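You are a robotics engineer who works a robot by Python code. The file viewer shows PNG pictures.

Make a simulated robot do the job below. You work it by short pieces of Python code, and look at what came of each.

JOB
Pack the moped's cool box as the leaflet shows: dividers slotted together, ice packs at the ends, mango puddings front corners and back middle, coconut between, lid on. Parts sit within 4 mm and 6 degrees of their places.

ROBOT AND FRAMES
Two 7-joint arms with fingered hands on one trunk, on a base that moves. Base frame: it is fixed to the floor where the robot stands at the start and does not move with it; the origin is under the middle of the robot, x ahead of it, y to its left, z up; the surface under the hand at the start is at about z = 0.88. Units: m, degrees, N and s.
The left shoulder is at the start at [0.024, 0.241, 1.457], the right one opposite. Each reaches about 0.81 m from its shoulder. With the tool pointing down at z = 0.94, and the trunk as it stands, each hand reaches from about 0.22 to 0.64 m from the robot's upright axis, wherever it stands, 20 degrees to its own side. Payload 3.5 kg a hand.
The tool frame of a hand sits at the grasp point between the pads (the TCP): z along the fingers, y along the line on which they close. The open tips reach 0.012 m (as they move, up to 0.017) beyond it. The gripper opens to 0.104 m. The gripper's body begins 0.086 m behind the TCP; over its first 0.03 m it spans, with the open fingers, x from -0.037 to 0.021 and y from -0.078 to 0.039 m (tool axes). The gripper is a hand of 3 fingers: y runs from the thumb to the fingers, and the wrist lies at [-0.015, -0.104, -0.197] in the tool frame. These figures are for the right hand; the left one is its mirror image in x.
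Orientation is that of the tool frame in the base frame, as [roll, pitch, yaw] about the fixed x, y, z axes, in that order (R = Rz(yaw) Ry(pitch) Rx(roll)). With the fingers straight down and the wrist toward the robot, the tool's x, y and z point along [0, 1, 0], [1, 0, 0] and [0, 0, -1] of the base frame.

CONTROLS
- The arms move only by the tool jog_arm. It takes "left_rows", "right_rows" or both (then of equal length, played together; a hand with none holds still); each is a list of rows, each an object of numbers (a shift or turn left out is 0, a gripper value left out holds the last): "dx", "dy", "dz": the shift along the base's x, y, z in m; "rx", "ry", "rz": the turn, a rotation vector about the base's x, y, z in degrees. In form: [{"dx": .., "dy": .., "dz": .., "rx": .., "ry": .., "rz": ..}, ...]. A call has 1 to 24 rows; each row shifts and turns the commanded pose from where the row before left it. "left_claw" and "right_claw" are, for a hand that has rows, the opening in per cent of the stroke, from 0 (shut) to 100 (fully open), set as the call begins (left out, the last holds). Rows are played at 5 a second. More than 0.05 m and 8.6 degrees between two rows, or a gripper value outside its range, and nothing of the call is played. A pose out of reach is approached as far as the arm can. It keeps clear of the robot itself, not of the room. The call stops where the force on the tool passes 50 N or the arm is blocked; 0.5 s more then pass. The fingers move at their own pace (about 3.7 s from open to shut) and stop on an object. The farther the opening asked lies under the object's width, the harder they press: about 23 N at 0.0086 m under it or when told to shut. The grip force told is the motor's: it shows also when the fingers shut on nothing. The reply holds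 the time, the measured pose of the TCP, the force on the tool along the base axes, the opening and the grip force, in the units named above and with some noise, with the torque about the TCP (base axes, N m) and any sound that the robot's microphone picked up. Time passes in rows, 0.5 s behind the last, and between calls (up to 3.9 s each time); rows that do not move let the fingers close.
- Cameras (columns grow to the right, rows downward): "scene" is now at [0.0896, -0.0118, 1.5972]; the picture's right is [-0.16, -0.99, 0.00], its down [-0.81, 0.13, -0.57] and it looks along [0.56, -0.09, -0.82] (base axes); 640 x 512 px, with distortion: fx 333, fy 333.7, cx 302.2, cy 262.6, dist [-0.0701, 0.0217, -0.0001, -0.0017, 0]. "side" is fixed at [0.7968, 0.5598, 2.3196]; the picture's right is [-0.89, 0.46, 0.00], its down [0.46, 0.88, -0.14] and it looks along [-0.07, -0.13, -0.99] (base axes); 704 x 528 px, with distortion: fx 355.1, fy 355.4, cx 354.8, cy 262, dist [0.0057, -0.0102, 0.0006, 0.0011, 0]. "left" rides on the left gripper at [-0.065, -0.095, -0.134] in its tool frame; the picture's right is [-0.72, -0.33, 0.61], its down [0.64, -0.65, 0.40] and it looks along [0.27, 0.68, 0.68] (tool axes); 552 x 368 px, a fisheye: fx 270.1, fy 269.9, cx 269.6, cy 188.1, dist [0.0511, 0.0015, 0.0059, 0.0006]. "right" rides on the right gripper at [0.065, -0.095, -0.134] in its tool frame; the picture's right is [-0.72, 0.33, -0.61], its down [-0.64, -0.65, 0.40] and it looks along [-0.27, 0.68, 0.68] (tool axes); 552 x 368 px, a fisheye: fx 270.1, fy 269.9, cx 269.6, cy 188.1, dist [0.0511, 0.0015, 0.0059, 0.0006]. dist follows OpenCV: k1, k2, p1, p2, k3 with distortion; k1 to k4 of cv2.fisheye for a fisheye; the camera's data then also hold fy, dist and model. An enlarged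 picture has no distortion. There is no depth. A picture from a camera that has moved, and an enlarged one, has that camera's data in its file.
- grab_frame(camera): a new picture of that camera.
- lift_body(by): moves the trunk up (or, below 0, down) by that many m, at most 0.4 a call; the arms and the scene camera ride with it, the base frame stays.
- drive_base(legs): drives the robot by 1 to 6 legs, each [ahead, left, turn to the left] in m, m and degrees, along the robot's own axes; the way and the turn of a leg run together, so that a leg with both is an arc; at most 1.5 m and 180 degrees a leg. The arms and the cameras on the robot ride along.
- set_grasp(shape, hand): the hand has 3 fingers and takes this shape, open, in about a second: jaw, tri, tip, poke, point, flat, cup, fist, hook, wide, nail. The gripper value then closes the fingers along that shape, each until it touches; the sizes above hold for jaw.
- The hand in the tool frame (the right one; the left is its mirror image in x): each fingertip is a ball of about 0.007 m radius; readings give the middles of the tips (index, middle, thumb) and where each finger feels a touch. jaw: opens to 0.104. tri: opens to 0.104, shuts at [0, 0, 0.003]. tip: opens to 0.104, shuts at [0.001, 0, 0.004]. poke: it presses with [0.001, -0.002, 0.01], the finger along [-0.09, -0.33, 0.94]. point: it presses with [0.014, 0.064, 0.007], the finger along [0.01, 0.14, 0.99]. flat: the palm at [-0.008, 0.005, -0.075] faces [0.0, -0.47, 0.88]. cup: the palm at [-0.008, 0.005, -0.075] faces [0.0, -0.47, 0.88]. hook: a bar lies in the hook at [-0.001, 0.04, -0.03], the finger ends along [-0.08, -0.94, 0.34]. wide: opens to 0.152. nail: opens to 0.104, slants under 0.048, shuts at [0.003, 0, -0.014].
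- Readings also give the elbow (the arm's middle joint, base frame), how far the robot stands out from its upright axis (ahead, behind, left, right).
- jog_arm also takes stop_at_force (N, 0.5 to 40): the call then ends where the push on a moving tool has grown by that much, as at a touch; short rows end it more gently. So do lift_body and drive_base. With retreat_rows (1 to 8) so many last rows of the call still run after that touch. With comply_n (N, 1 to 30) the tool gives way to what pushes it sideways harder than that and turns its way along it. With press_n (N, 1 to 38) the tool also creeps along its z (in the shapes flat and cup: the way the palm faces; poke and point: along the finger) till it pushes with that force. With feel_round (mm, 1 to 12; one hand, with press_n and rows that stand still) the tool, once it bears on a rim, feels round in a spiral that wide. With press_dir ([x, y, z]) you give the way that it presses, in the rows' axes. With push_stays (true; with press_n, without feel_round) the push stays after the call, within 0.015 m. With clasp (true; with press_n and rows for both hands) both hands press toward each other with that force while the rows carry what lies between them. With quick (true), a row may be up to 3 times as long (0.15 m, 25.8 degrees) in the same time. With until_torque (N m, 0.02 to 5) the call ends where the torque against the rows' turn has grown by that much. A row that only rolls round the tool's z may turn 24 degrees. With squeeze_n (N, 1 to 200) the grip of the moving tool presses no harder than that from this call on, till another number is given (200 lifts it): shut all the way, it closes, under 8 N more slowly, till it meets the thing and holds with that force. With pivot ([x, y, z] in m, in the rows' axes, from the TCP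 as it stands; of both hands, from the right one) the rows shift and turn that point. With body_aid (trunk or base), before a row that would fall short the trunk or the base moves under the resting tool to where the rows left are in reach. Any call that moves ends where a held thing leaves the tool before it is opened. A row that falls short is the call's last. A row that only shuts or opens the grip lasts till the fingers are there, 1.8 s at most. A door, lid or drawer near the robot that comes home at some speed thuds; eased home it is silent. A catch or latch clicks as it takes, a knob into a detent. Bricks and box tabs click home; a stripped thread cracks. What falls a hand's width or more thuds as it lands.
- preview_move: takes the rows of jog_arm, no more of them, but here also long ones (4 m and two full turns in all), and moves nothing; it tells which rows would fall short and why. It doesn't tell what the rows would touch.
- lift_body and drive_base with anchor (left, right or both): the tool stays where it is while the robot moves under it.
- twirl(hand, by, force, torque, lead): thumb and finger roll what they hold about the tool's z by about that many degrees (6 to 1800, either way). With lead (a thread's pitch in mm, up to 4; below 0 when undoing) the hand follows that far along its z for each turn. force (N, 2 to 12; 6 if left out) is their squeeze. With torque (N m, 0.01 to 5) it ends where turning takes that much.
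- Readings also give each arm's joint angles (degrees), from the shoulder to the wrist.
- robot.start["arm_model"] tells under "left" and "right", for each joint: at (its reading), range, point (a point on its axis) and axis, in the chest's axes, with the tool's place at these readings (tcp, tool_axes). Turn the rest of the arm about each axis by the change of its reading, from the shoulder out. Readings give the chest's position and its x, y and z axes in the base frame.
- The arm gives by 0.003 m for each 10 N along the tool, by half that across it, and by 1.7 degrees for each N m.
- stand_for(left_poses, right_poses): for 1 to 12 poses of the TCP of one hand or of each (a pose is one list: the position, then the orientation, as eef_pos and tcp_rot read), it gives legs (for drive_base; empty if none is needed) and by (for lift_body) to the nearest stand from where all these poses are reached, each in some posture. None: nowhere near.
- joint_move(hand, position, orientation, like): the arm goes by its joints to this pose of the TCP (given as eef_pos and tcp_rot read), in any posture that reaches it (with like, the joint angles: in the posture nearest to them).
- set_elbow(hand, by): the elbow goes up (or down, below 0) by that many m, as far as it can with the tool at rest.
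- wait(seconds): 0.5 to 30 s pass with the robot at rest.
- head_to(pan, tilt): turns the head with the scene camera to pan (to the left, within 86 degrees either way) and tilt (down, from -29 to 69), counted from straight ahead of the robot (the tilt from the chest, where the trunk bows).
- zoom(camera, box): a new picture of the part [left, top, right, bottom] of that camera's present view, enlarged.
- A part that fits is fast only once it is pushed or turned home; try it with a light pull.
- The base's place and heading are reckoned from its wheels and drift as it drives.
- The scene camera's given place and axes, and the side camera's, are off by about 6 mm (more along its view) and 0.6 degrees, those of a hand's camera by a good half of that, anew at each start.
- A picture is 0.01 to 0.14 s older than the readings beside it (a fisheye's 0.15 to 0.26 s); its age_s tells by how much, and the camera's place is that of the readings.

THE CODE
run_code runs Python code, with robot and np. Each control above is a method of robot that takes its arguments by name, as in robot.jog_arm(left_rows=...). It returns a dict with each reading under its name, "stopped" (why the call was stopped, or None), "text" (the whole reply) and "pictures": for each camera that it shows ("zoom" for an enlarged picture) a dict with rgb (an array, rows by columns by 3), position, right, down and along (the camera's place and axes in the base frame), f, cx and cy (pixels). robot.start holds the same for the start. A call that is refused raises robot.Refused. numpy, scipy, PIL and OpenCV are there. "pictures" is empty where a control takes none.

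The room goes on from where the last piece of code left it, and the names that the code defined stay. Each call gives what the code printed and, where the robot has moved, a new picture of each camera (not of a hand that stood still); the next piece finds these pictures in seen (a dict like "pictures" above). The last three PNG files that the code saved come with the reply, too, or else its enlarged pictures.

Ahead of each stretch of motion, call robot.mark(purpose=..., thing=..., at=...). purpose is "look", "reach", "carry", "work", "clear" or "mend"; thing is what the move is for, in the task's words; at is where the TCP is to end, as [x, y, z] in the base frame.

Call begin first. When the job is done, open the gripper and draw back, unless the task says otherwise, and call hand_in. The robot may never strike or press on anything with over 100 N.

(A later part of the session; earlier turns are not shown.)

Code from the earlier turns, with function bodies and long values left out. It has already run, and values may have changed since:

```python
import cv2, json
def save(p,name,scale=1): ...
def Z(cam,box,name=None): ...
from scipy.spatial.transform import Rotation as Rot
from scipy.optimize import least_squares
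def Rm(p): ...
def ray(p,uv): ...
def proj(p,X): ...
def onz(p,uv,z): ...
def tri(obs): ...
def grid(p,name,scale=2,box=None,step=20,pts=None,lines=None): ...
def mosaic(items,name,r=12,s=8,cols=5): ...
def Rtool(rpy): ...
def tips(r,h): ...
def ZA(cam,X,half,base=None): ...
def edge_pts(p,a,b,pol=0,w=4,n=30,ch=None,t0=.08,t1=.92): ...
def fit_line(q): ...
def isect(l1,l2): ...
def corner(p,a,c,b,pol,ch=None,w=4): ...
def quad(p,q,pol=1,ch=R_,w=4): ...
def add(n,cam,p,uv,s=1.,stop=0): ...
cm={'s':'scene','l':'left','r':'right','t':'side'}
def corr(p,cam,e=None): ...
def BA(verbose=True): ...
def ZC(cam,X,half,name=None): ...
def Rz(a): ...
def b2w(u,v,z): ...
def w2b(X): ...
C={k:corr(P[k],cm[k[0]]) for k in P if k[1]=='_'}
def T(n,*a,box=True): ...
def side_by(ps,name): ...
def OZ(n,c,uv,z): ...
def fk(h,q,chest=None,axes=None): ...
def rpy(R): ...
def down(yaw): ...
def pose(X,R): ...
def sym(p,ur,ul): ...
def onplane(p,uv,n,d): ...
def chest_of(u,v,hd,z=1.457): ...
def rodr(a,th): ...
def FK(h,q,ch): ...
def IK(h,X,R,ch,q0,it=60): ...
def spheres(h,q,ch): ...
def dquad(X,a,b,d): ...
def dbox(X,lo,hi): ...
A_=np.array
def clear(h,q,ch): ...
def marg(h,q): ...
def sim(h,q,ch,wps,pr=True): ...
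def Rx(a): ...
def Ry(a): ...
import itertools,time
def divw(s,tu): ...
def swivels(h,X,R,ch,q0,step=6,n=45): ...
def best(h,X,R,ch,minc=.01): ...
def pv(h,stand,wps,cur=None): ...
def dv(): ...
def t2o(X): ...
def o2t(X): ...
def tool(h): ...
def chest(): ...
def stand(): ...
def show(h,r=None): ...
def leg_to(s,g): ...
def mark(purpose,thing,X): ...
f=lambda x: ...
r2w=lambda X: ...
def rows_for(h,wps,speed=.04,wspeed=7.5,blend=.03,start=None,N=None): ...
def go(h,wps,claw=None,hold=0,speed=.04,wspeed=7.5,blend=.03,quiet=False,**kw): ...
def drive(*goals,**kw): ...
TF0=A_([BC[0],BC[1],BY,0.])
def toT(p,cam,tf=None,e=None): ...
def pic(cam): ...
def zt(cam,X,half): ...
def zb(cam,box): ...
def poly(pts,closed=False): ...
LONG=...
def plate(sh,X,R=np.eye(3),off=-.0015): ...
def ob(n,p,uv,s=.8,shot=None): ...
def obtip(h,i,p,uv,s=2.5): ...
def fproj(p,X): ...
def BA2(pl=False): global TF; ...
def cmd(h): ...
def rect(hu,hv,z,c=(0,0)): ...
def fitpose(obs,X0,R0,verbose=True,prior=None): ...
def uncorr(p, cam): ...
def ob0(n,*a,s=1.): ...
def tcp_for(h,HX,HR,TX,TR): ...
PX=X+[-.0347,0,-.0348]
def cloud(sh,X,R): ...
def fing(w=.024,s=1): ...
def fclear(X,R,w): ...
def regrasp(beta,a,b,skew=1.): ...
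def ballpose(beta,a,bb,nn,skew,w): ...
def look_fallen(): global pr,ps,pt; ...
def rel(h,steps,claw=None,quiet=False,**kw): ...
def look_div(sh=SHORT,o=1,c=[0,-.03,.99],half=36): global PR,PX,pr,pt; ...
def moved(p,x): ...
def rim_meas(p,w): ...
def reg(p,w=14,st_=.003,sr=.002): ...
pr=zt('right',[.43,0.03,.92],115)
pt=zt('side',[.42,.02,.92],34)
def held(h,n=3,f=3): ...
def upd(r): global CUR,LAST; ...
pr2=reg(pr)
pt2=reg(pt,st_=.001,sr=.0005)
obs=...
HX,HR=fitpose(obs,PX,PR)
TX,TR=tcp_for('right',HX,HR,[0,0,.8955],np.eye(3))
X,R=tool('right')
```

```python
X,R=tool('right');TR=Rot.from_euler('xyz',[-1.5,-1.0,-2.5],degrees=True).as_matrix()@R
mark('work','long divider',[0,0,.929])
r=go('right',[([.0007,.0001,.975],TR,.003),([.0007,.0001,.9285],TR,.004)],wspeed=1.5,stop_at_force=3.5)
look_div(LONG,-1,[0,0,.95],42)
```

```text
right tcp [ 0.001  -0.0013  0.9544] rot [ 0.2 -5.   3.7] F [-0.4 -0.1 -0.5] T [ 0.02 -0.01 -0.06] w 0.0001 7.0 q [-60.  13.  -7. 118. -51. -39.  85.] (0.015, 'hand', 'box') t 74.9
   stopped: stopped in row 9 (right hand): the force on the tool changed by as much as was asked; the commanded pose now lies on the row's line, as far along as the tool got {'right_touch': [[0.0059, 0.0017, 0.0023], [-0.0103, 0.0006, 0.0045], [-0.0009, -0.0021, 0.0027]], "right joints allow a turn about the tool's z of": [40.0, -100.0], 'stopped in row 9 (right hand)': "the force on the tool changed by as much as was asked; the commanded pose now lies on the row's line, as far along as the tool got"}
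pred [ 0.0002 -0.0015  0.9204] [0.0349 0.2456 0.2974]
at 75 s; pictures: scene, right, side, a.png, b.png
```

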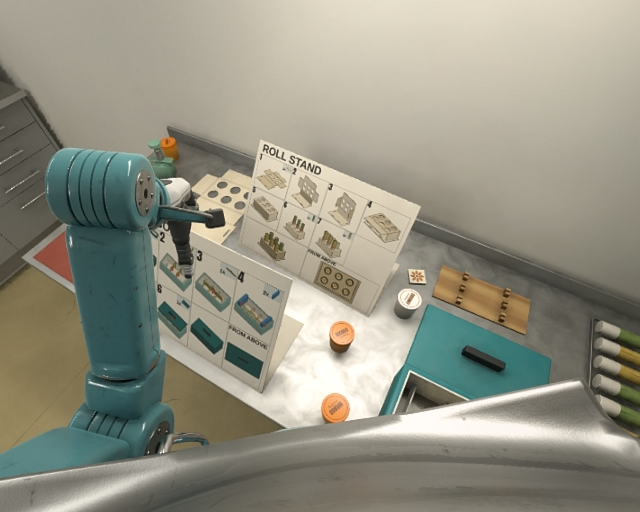

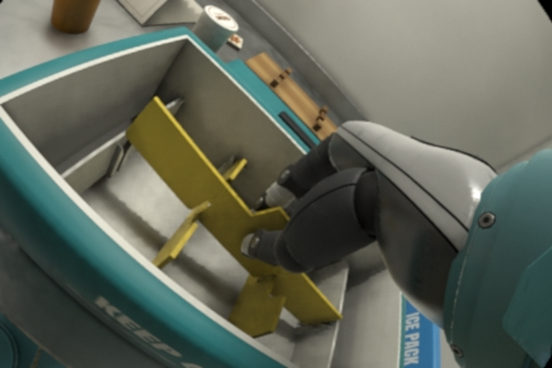

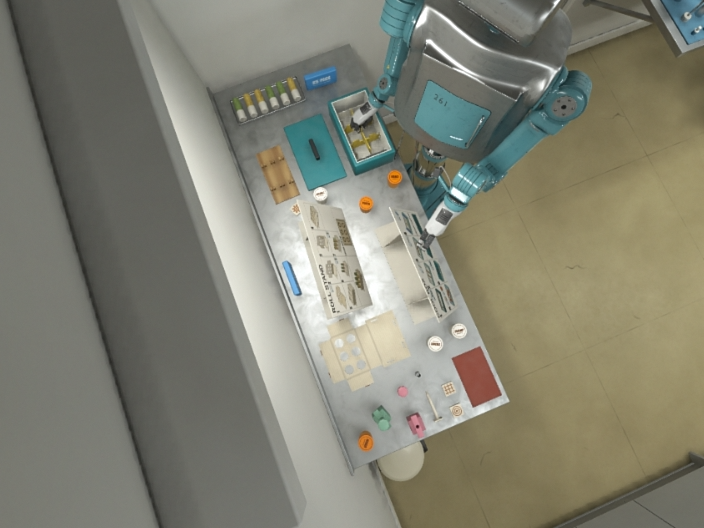

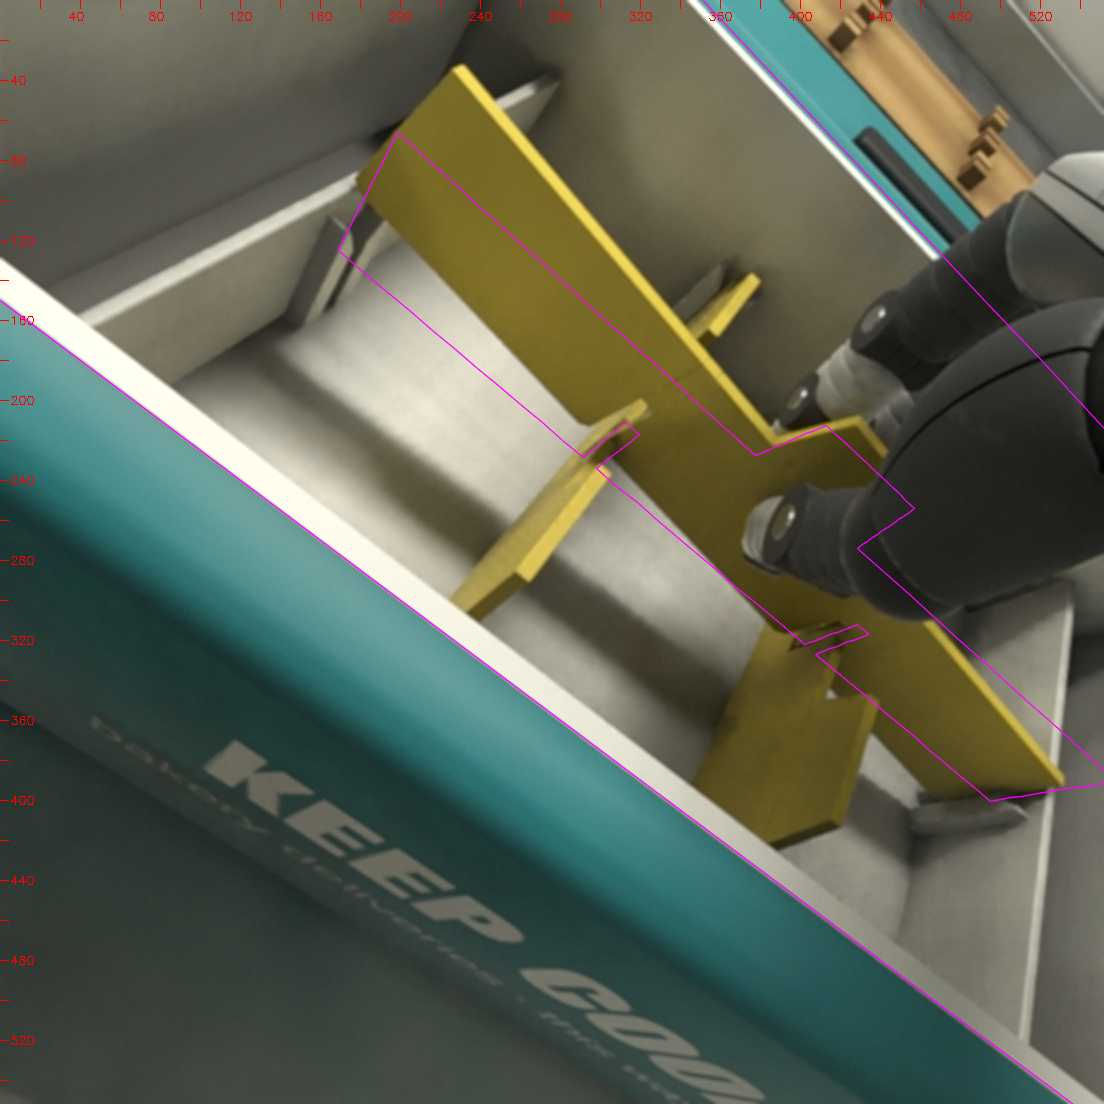

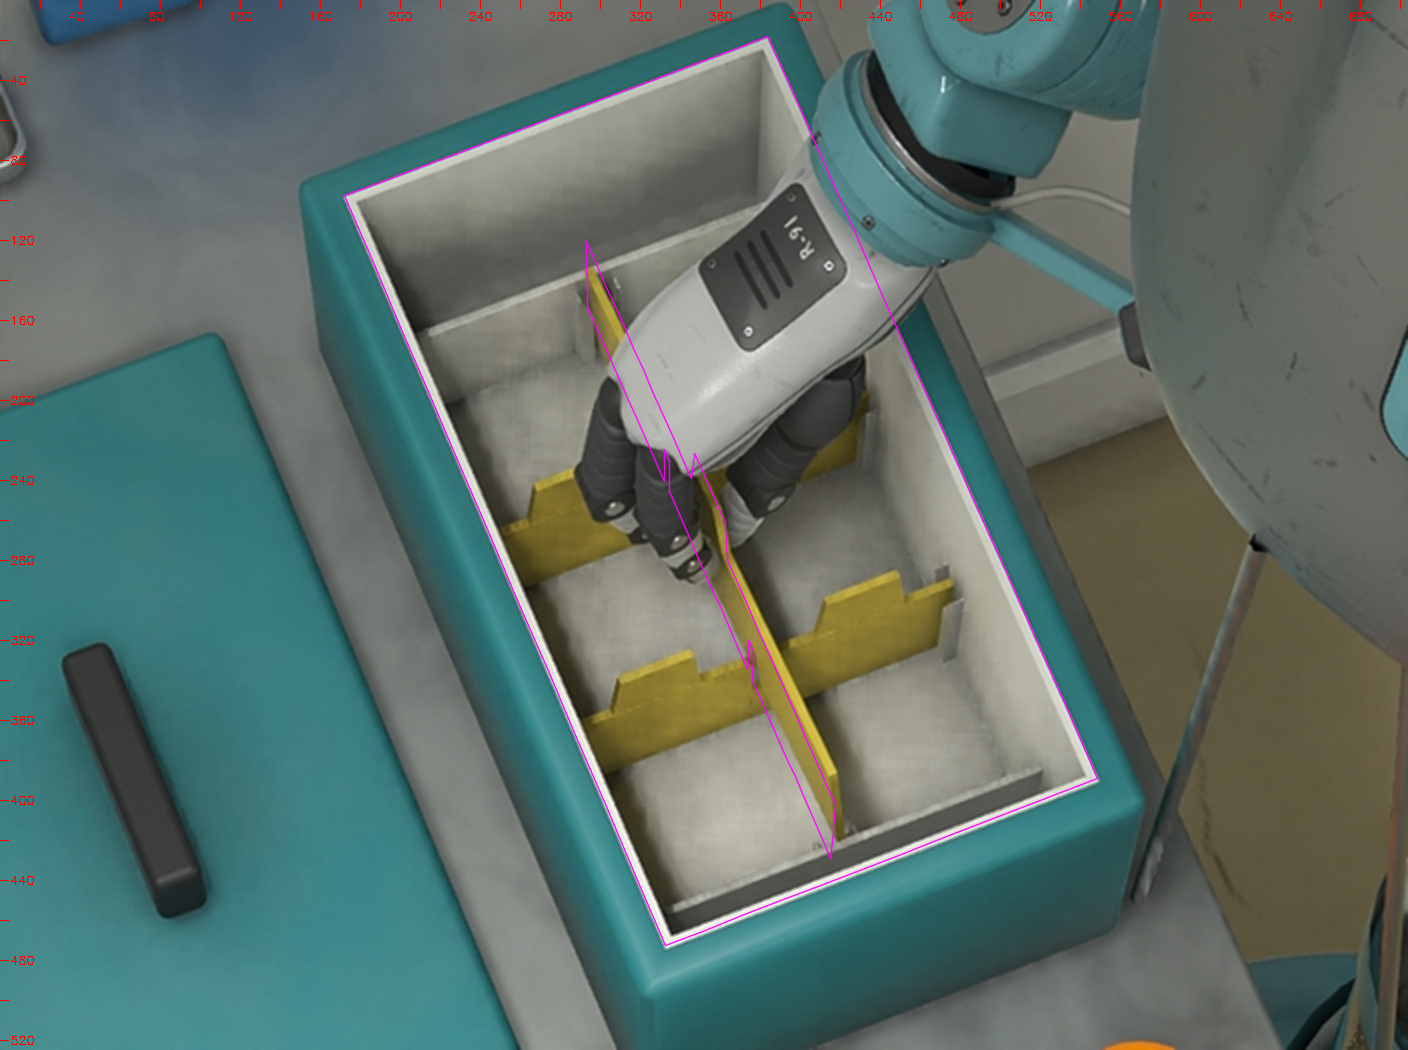

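```python
pr2=reg(pr);pt2=reg(pt,st_=.001,sr=.0005)
def like(p,q): 
    o=dict(p);o.update({k:q[k] for k in('position','right','down','along')});return o
z1=like(zt('right',[0,.105,.945],32),pr2);z2=like(zt('right',[0,-.075,.925],55),pr2);z3=like(zt('side',[0,.09,.945],16),pt2)
obs=[(pr2,(-.0015,.1068,.04),(226,35.5)),(pr2,(-.0015,.1068,.002),(178,89)),(pr2,(-.0015,.0155,.04),(387,223)),(pr2,(-.0015,.0128,.06),(427,214)),(pr2,(-.0015,-.1068,.04),(531,393)),(pr2,(-.0015,.0386,.02),(321,199.5)),
(pt2,(0,.1068,.04),(416.5,387)),(pt2,(0,-.1068,.04),(296,134))]
HX,HR=fitpose(obs,PX,PR);print(Rot.from_matrix(HR).as_euler('xyz',degrees=True))
L=plate(LONG,HX,HR)+poly([[-.071,.1075,.939],[.071,.1075,.939]])+poly([[-.071,-.1075,.939],[.071,-.1075,.939]])
grid(z1,'a.png',2,lines=L);grid(z2,'b.png',2,lines=L);grid(z3,'c.png',2,lines=L)
for m in[(0,.1068,0),(0,-.1068,0),(0,-.1068,.04)]:print(HX+HR@A_(m))
```

```text
reg right 36 shift mm [-0.8 -0.   1.1] rot [-0.02 -0.01  0.13] rms px 0.14
reg side 154 shift mm [-0.4 -1.6 -2. ] rot [ 0.01  0.01 -0.  ] rms px 0.24
pose [-0.      0.0038  0.923 ] res [ 0.2  0.   0.5 -0.1 -0.7  0.6  0.  -0.9 -0.4  0.1 -1.2 -0.3  0.2 -0.7 -1.1 -1.7]
[9.1088 1.8778 0.1024]
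[0.0003 0.1092 0.9399]
[-0.0004 -0.1017  0.9061]
[ 0.0009 -0.108   0.9455]
at 75 s; pictures: a.png, b.png, c.png
```

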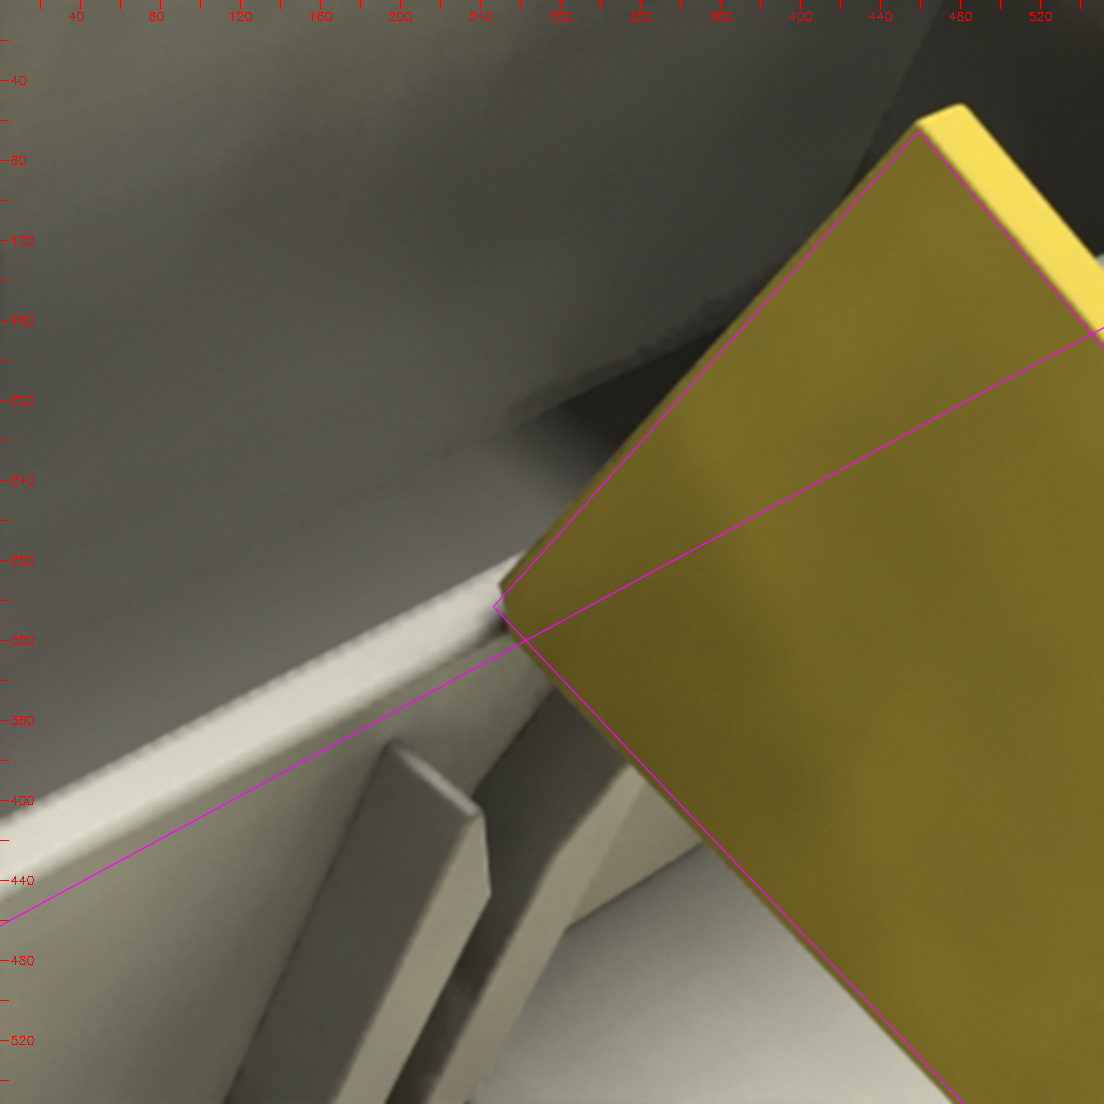

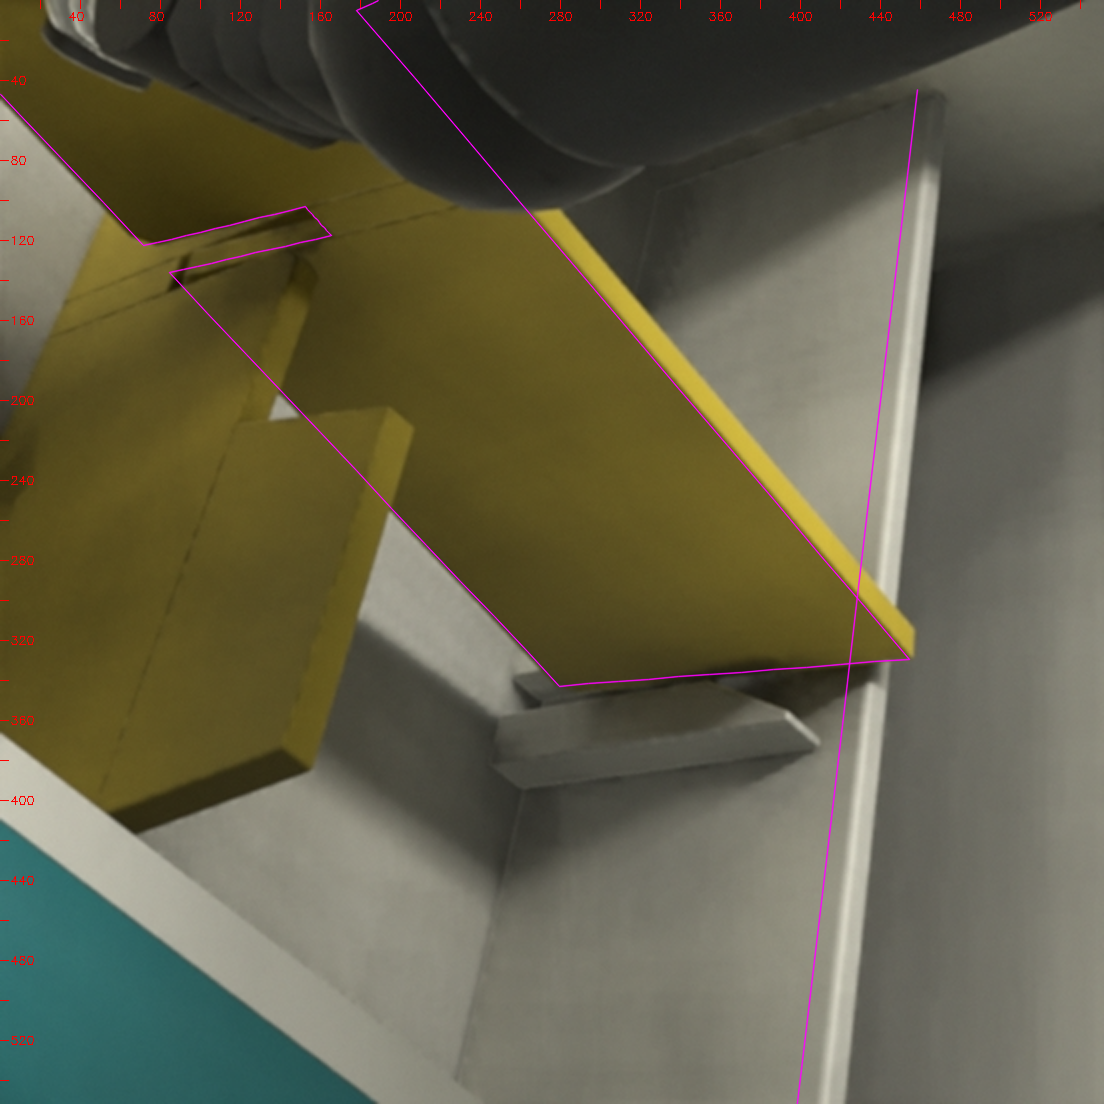

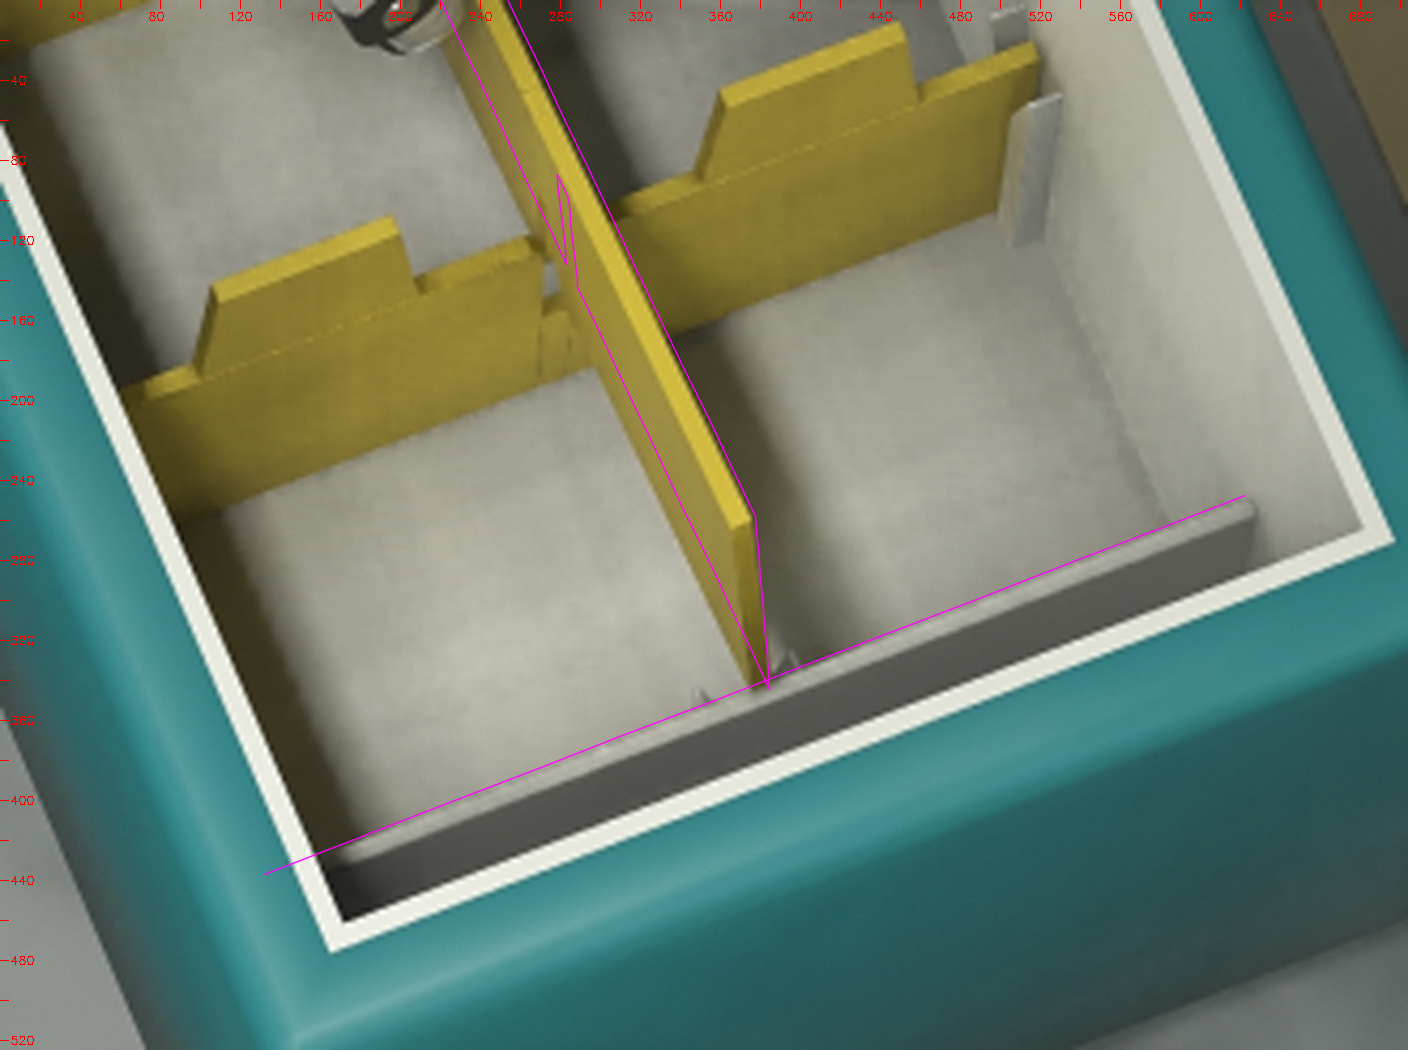

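```python
mark('mend','long divider',[0,0,.96])
X,R=tool('right');INH=(R.T@(HX-X),R.T@HR)
def lp(th,vl,zl):
    Rr=Rx(th)@Ry(.6);return tcp_for('right',HX,HR,A_([0,vl,zl])-Rr@[0,.1068,0],Rr)
wp=[lp(2.5,.1064,.941)+(.004,),lp(1.5,.1066,.933)+(.003,)]
print([w[0] for w in wp])
r=go('right',wp,wspeed=1.8,blend=.01)
look_div(LONG,-1,[0,0,.95],42)
```

```text
[array([ 0.0003, -0.0017,  0.9682]), array([ 0.0003, -0.001 ,  0.962 ])]
right tcp [ 0.0004 -0.0004  0.9619] rot [-7.2 -5.8  4.3] F [ 0.1  0.  -0.3] T [-0.01  0.02 -0.01] w 0.0011 7.3 q [-58.  13. -11. 120. -54. -50.  81.] (0.021, 'hand', 'box') t 76.8
   stopped: None {'right_touch': [[0.0059, 0.0015, 0.0023], [-0.011, 0.0, 0.0027], [-0.0018, -0.0024, 0.0033]], "right joints allow a turn about the tool's z of": [40.0, -100.0]}
pred [0.0001 0.0006 0.9301] [ 1.7737  0.6051 -0.1078]
at 77 s; pictures: scene, right, side, a.png, b.png
```

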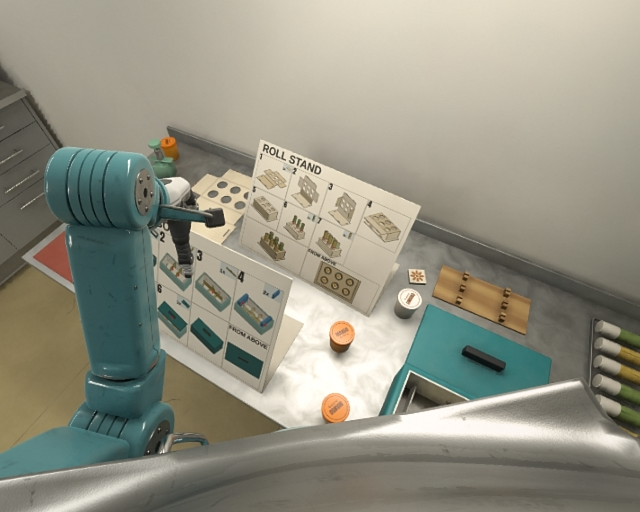

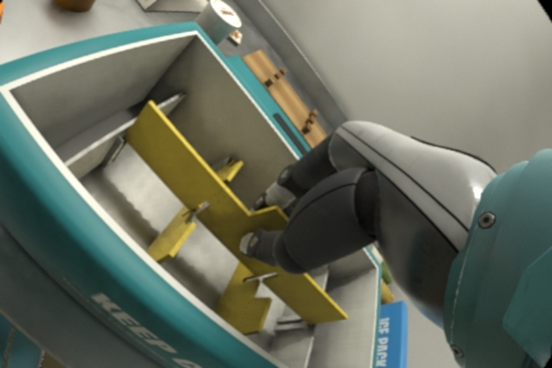

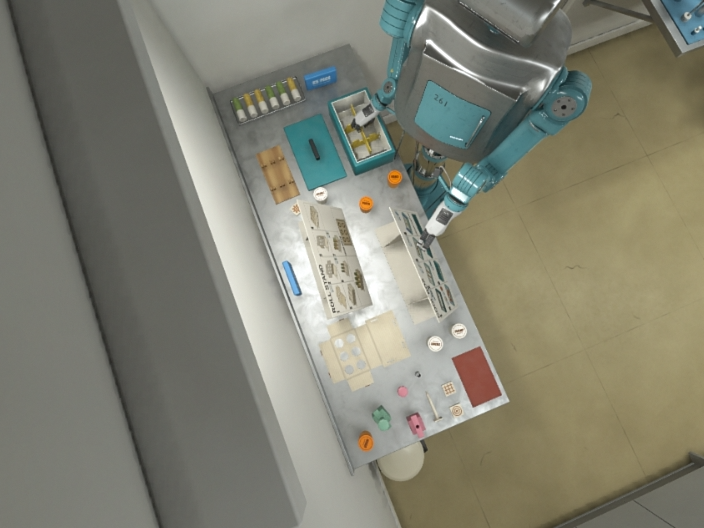

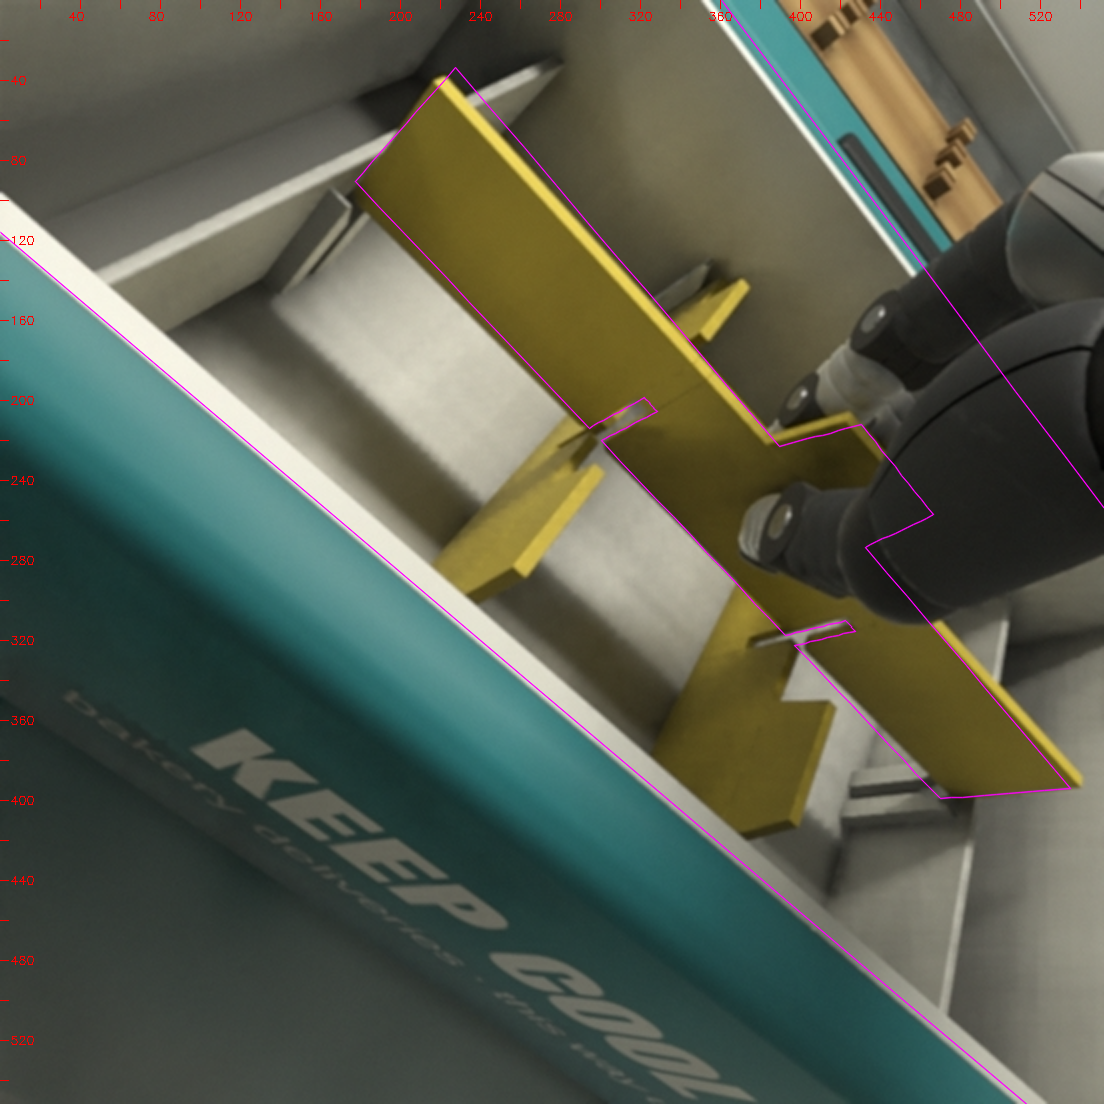

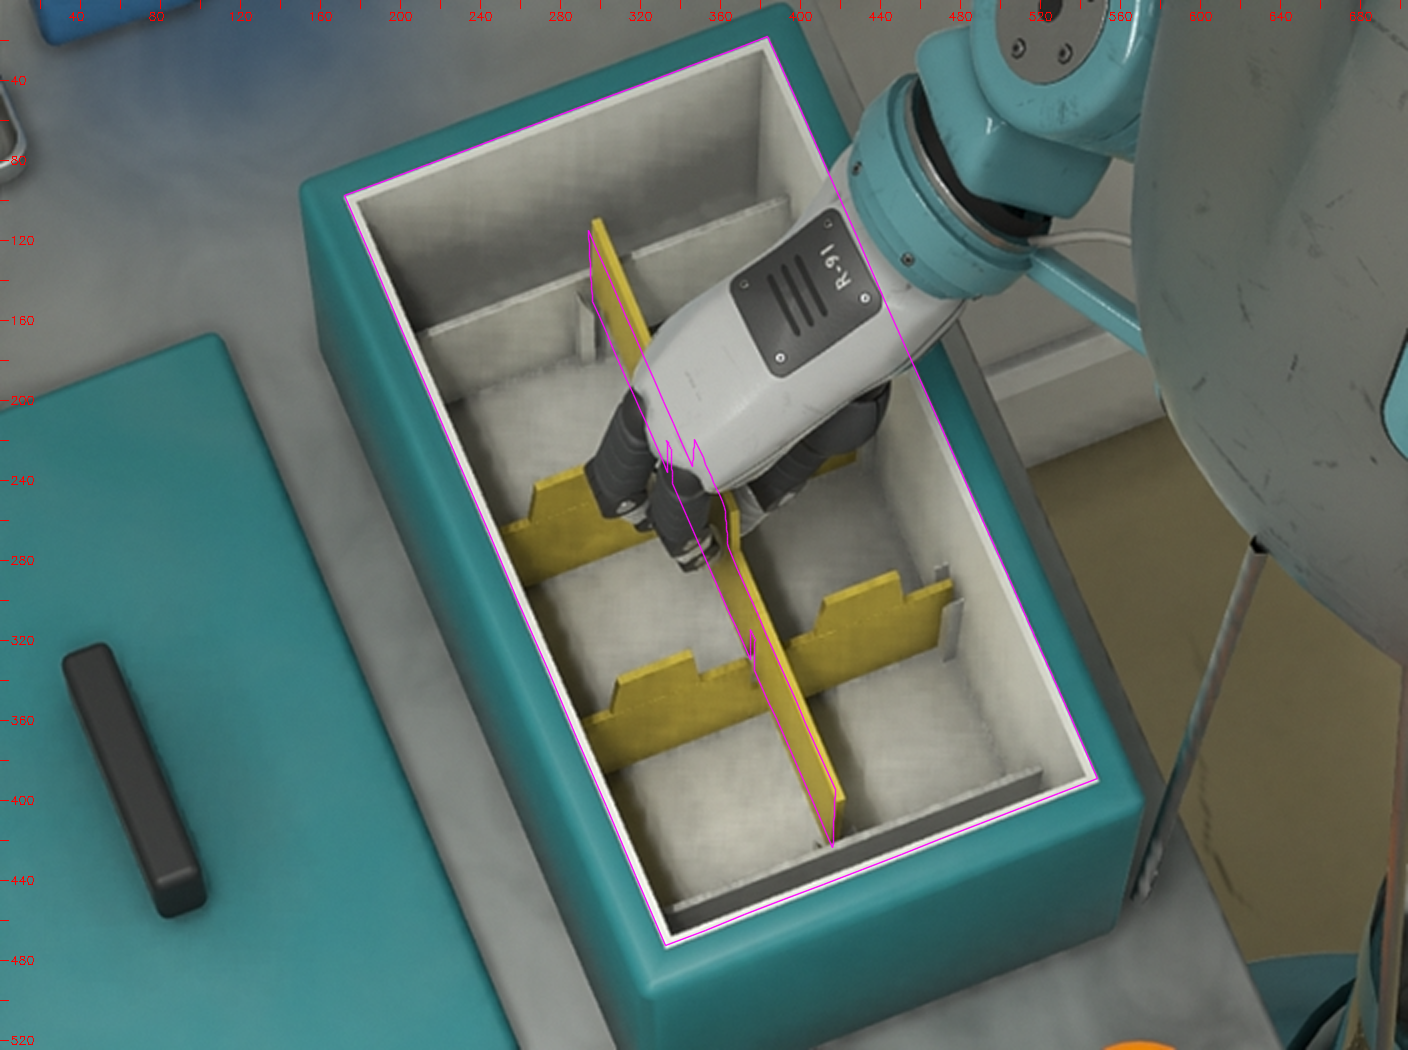

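```python
mark('work','long divider',[0,0,.928])
X,R=tool('right');R2=Ry(1.0)@R
r=go('right',[([.001,-.0006,.9272],R2,.004)],stop_at_force=4)
look_div(LONG,-1,[0,0,.94],42)
```

```text
right tcp [ 0.0009 -0.0012  0.928 ] rot [-7.5 -4.9  4.4] F [-0.1 -0.4 -0.2] T [-0.01 -0.    0.02] w 0.0011 6.8 q [-54.  12. -11. 112. -55. -47.  83.] (-0.012, 'hand', 'box') t 79.2
   stopped: None {'right_touch': [[0.0058, 0.0012, 0.0024], [-0.011, -0.0005, 0.0038], [-0.0013, -0.0029, 0.003]], "right joints allow a turn about the tool's z of": [40.0, -100.0]}
pred [ 0.0001 -0.0004  0.8962] [ 1.4154  1.476  -0.1294]
at 79 s; pictures: scene, right, side, a.png, b.png
```

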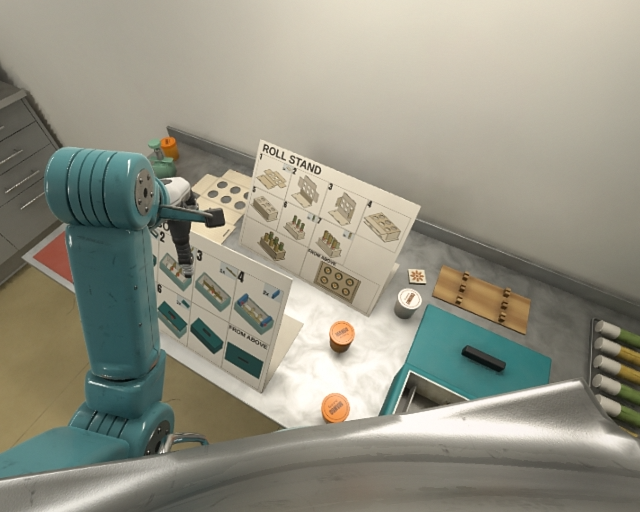

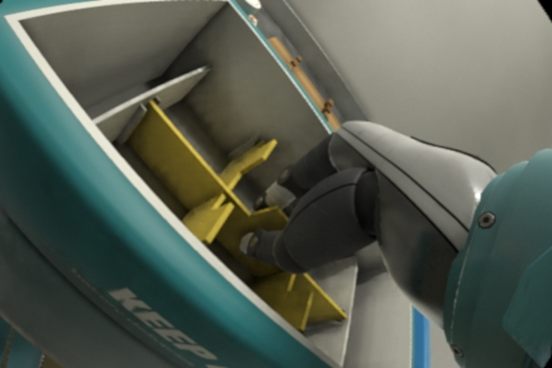

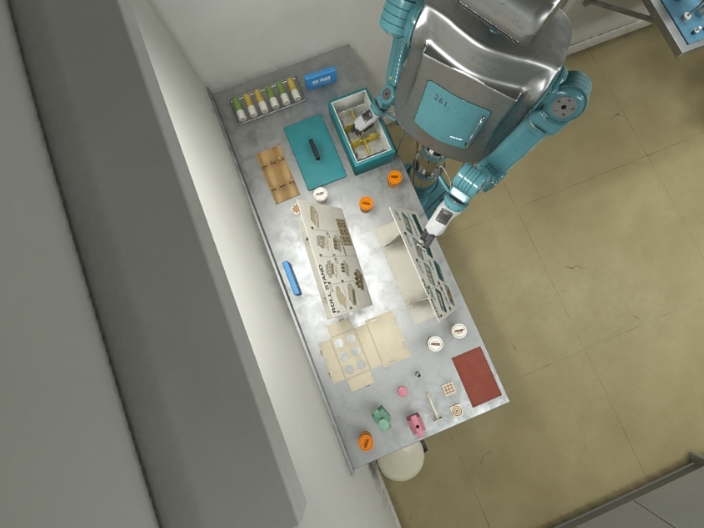

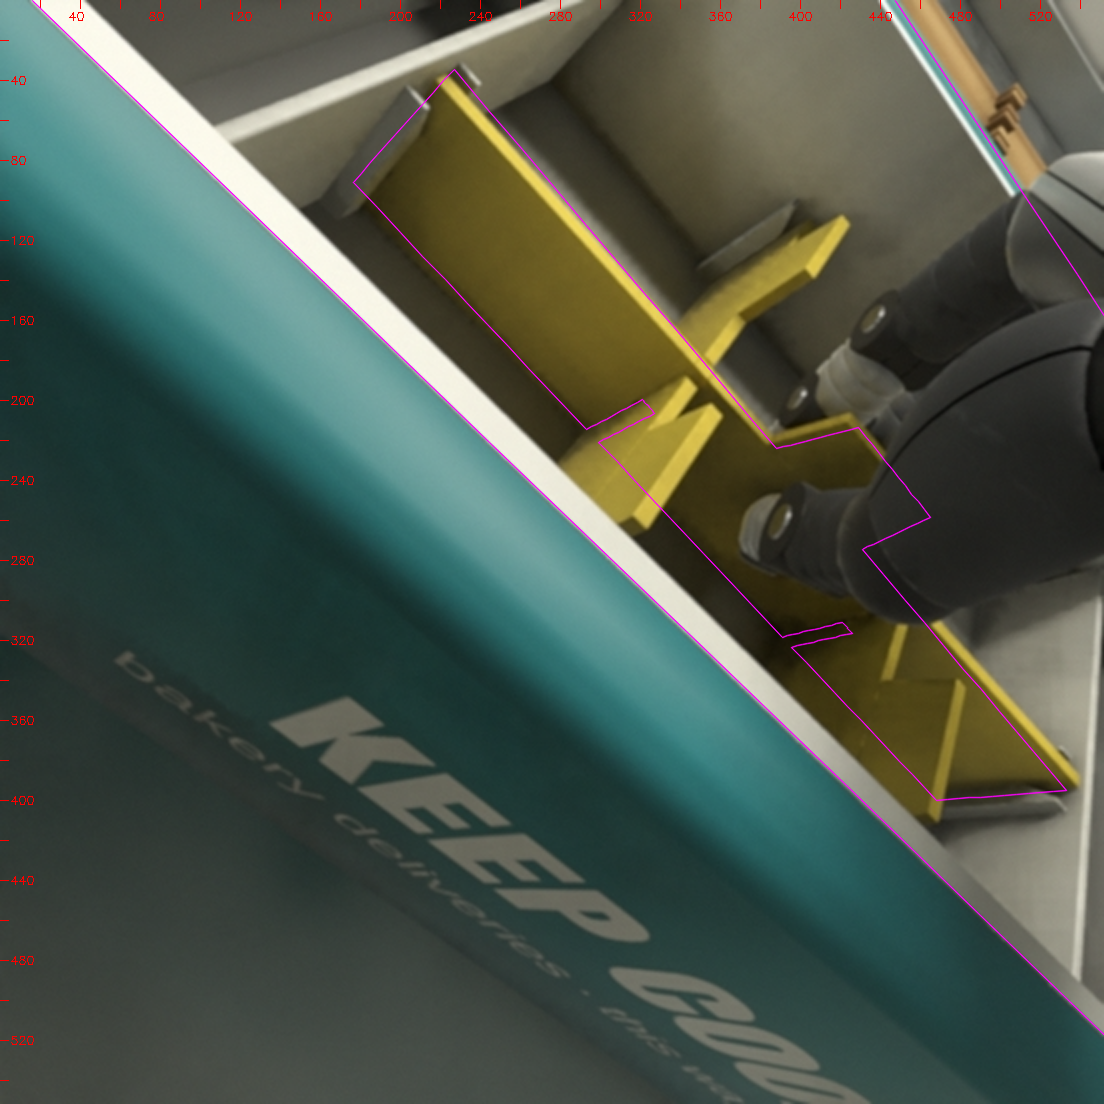

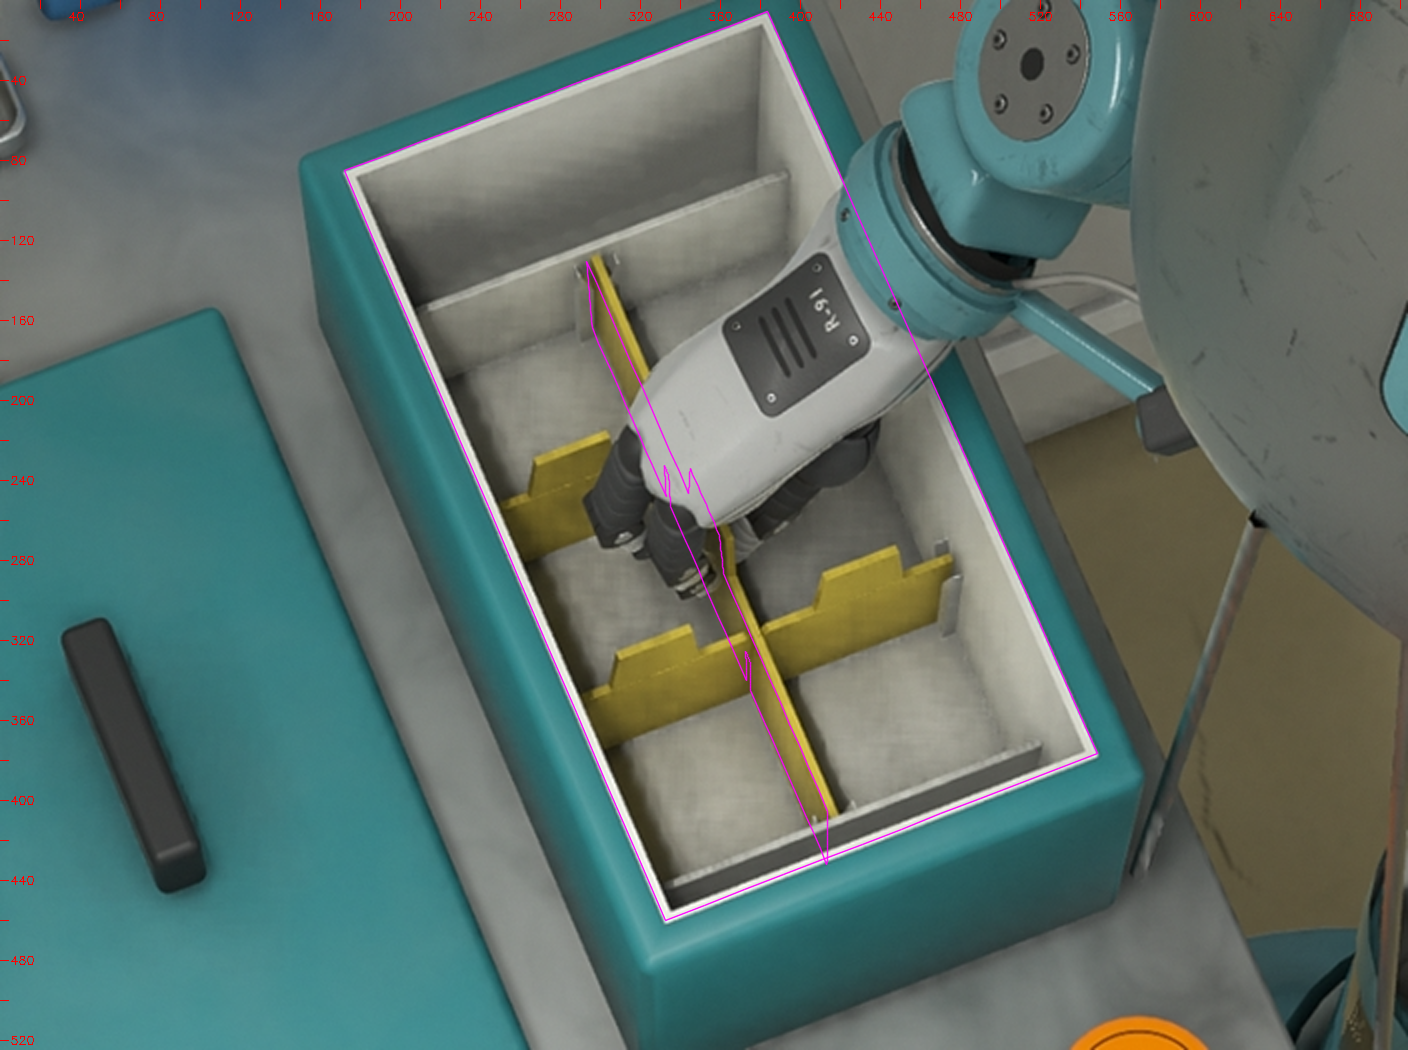

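```python
r=rel('right',[[0,0,-.001]]*2,stop_at_force=2.5)
mark('clear','long divider',[0,0,1.0])
X,R=tool('right')
r=go('right',[(X,R)],claw=16,hold=1,quiet=True)
from scipy.spatial import ConvexHull
def vproj(p,X):
    d=X-p['position'];z=d@p['along'];return np.c_[d@p['right']/z*p['f']+p['cx'],d@p['down']/z*p['f']+p['cy']]
def sdist(U,Q):
    e=ConvexHull(U).equations;return (Q@e[:,:2].T+e[:,2]).max(1)
_g=np.arange(120)+.5;SPH=np.c_[np.sqrt(1-(1-_g/60)**2)*np.cos(_g*2.39996),np.sqrt(1-(1-_g/60)**2)*np.sin(_g*2.39996),1-_g/60];SPH=np.vstack([SPH,np.eye(3),-np.eye(3)])
def rbox(X,R,d,r):
    c=A_(list(itertools.product([-1,1],repeat=3)))*(A_(d)/2-r);return (c[:,None]+SPH*r).reshape(-1,3)@R.T+X
def bluemask(p):
    im=cv2.GaussianBlur(p['rgb'],(0,0),.8).astype(float);return ((im[...,2]-im[...,0])/(im[...,2]+im[...,0]+10)>.24)&(im[...,2]>im[...,1]*1.12)
def contour(p,m,seed=None,step=4):
    cs,_=cv2.findContours(m.astype(np.uint8),cv2.RETR_EXTERNAL,cv2.CHAIN_APPROX_NONE)
    c=max(cs,key=cv2.contourArea) if seed is None else max([c for c in cs if len(c)>30],key=lambda c:cv2.pointPolygonTest(c,tuple(map(float,fproj(p,A_(seed)))),True))
    c=c.reshape(-1,2).astype(float)[::step];H,Wd=m.shape;return c[(c[:,0]>2)&(c[:,1]>2)&(c[:,0]<Wd-3)&(c[:,1]<H-3)]
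def silfit(model,x0,views,prior=None,fs=1.):
    f=lambda x:np.concatenate([sdist(vproj(p,model(x)),Q)+.5 for p,Q in views]+([prior(x)] if prior else []))
    s=least_squares(f,x0,x_scale=.001,loss='soft_l1',f_scale=3*fs);s=least_squares(f,s.x,x_scale=.001,loss='cauchy',f_scale=fs);return s.x,np.median(np.abs(s.fun))
def drawhull(p,Xs,Q=None):
    im=p['rgb'].copy()
    for X in(Xs if isinstance(Xs,list) else [Xs]):
        U=vproj(p,X);cv2.polylines(im,[(U[ConvexHull(U).vertices]*16).astype(np.int32)],True,(255,0,255),1,cv2.LINE_AA,4)
    if Q is not None:
        for q in Q:im[int(q[1]),int(q[0])]=(0,255,0)
    return {'rgb':im}
S0T=lambda k:toT(uncorr(C[k],cm[k[0]]),cm[k[0]],TF0)
V=[(p,contour(p,bluemask(p),[.064,-.3,.93])) for p in[S0T('t_ice'),S0T('s_ice'),S0T('r_ice')]]
mdl=lambda x:rbox(x[:3],Rz(np.degrees(x[3])),x[4:7],x[7])
x,e=silfit(mdl,[.064,-.3,.92,-.05,.138,.02,.08,.004],V);print(x,np.degrees(x[3]),e);ICE1=x
side_by([drawhull(p,mdl(x),Q) for p,Q in V],'a.png')
```

```text
right tcp [ 0.0002 -0.0013  0.9269] rot [-7.5 -4.9  4.4] F [-0.1  0.8  2.6] T [-0.01 -0.01  0.  ] w 0.0011 6.8 q [-54.  12. -11. 112. -55. -47.  83.] (-0.013, 'hand', 'box') t 79.8
   stopped: None {'right_touch': [[0.0055, 0.0009, 0.0035], [-0.0108, -0.0003, 0.0032], [-0.0005, -0.0017, 0.0027]], "right joints allow a turn about the tool's z of": [40.0, -100.0]}
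[ 0.0651 -0.2992  0.9189 -0.0472  0.1337  0.0181  0.075  -0.0003] -2.7024949715294255 0.7306513339417506
at 81 s; pictures: scene, right, side, a.png
```

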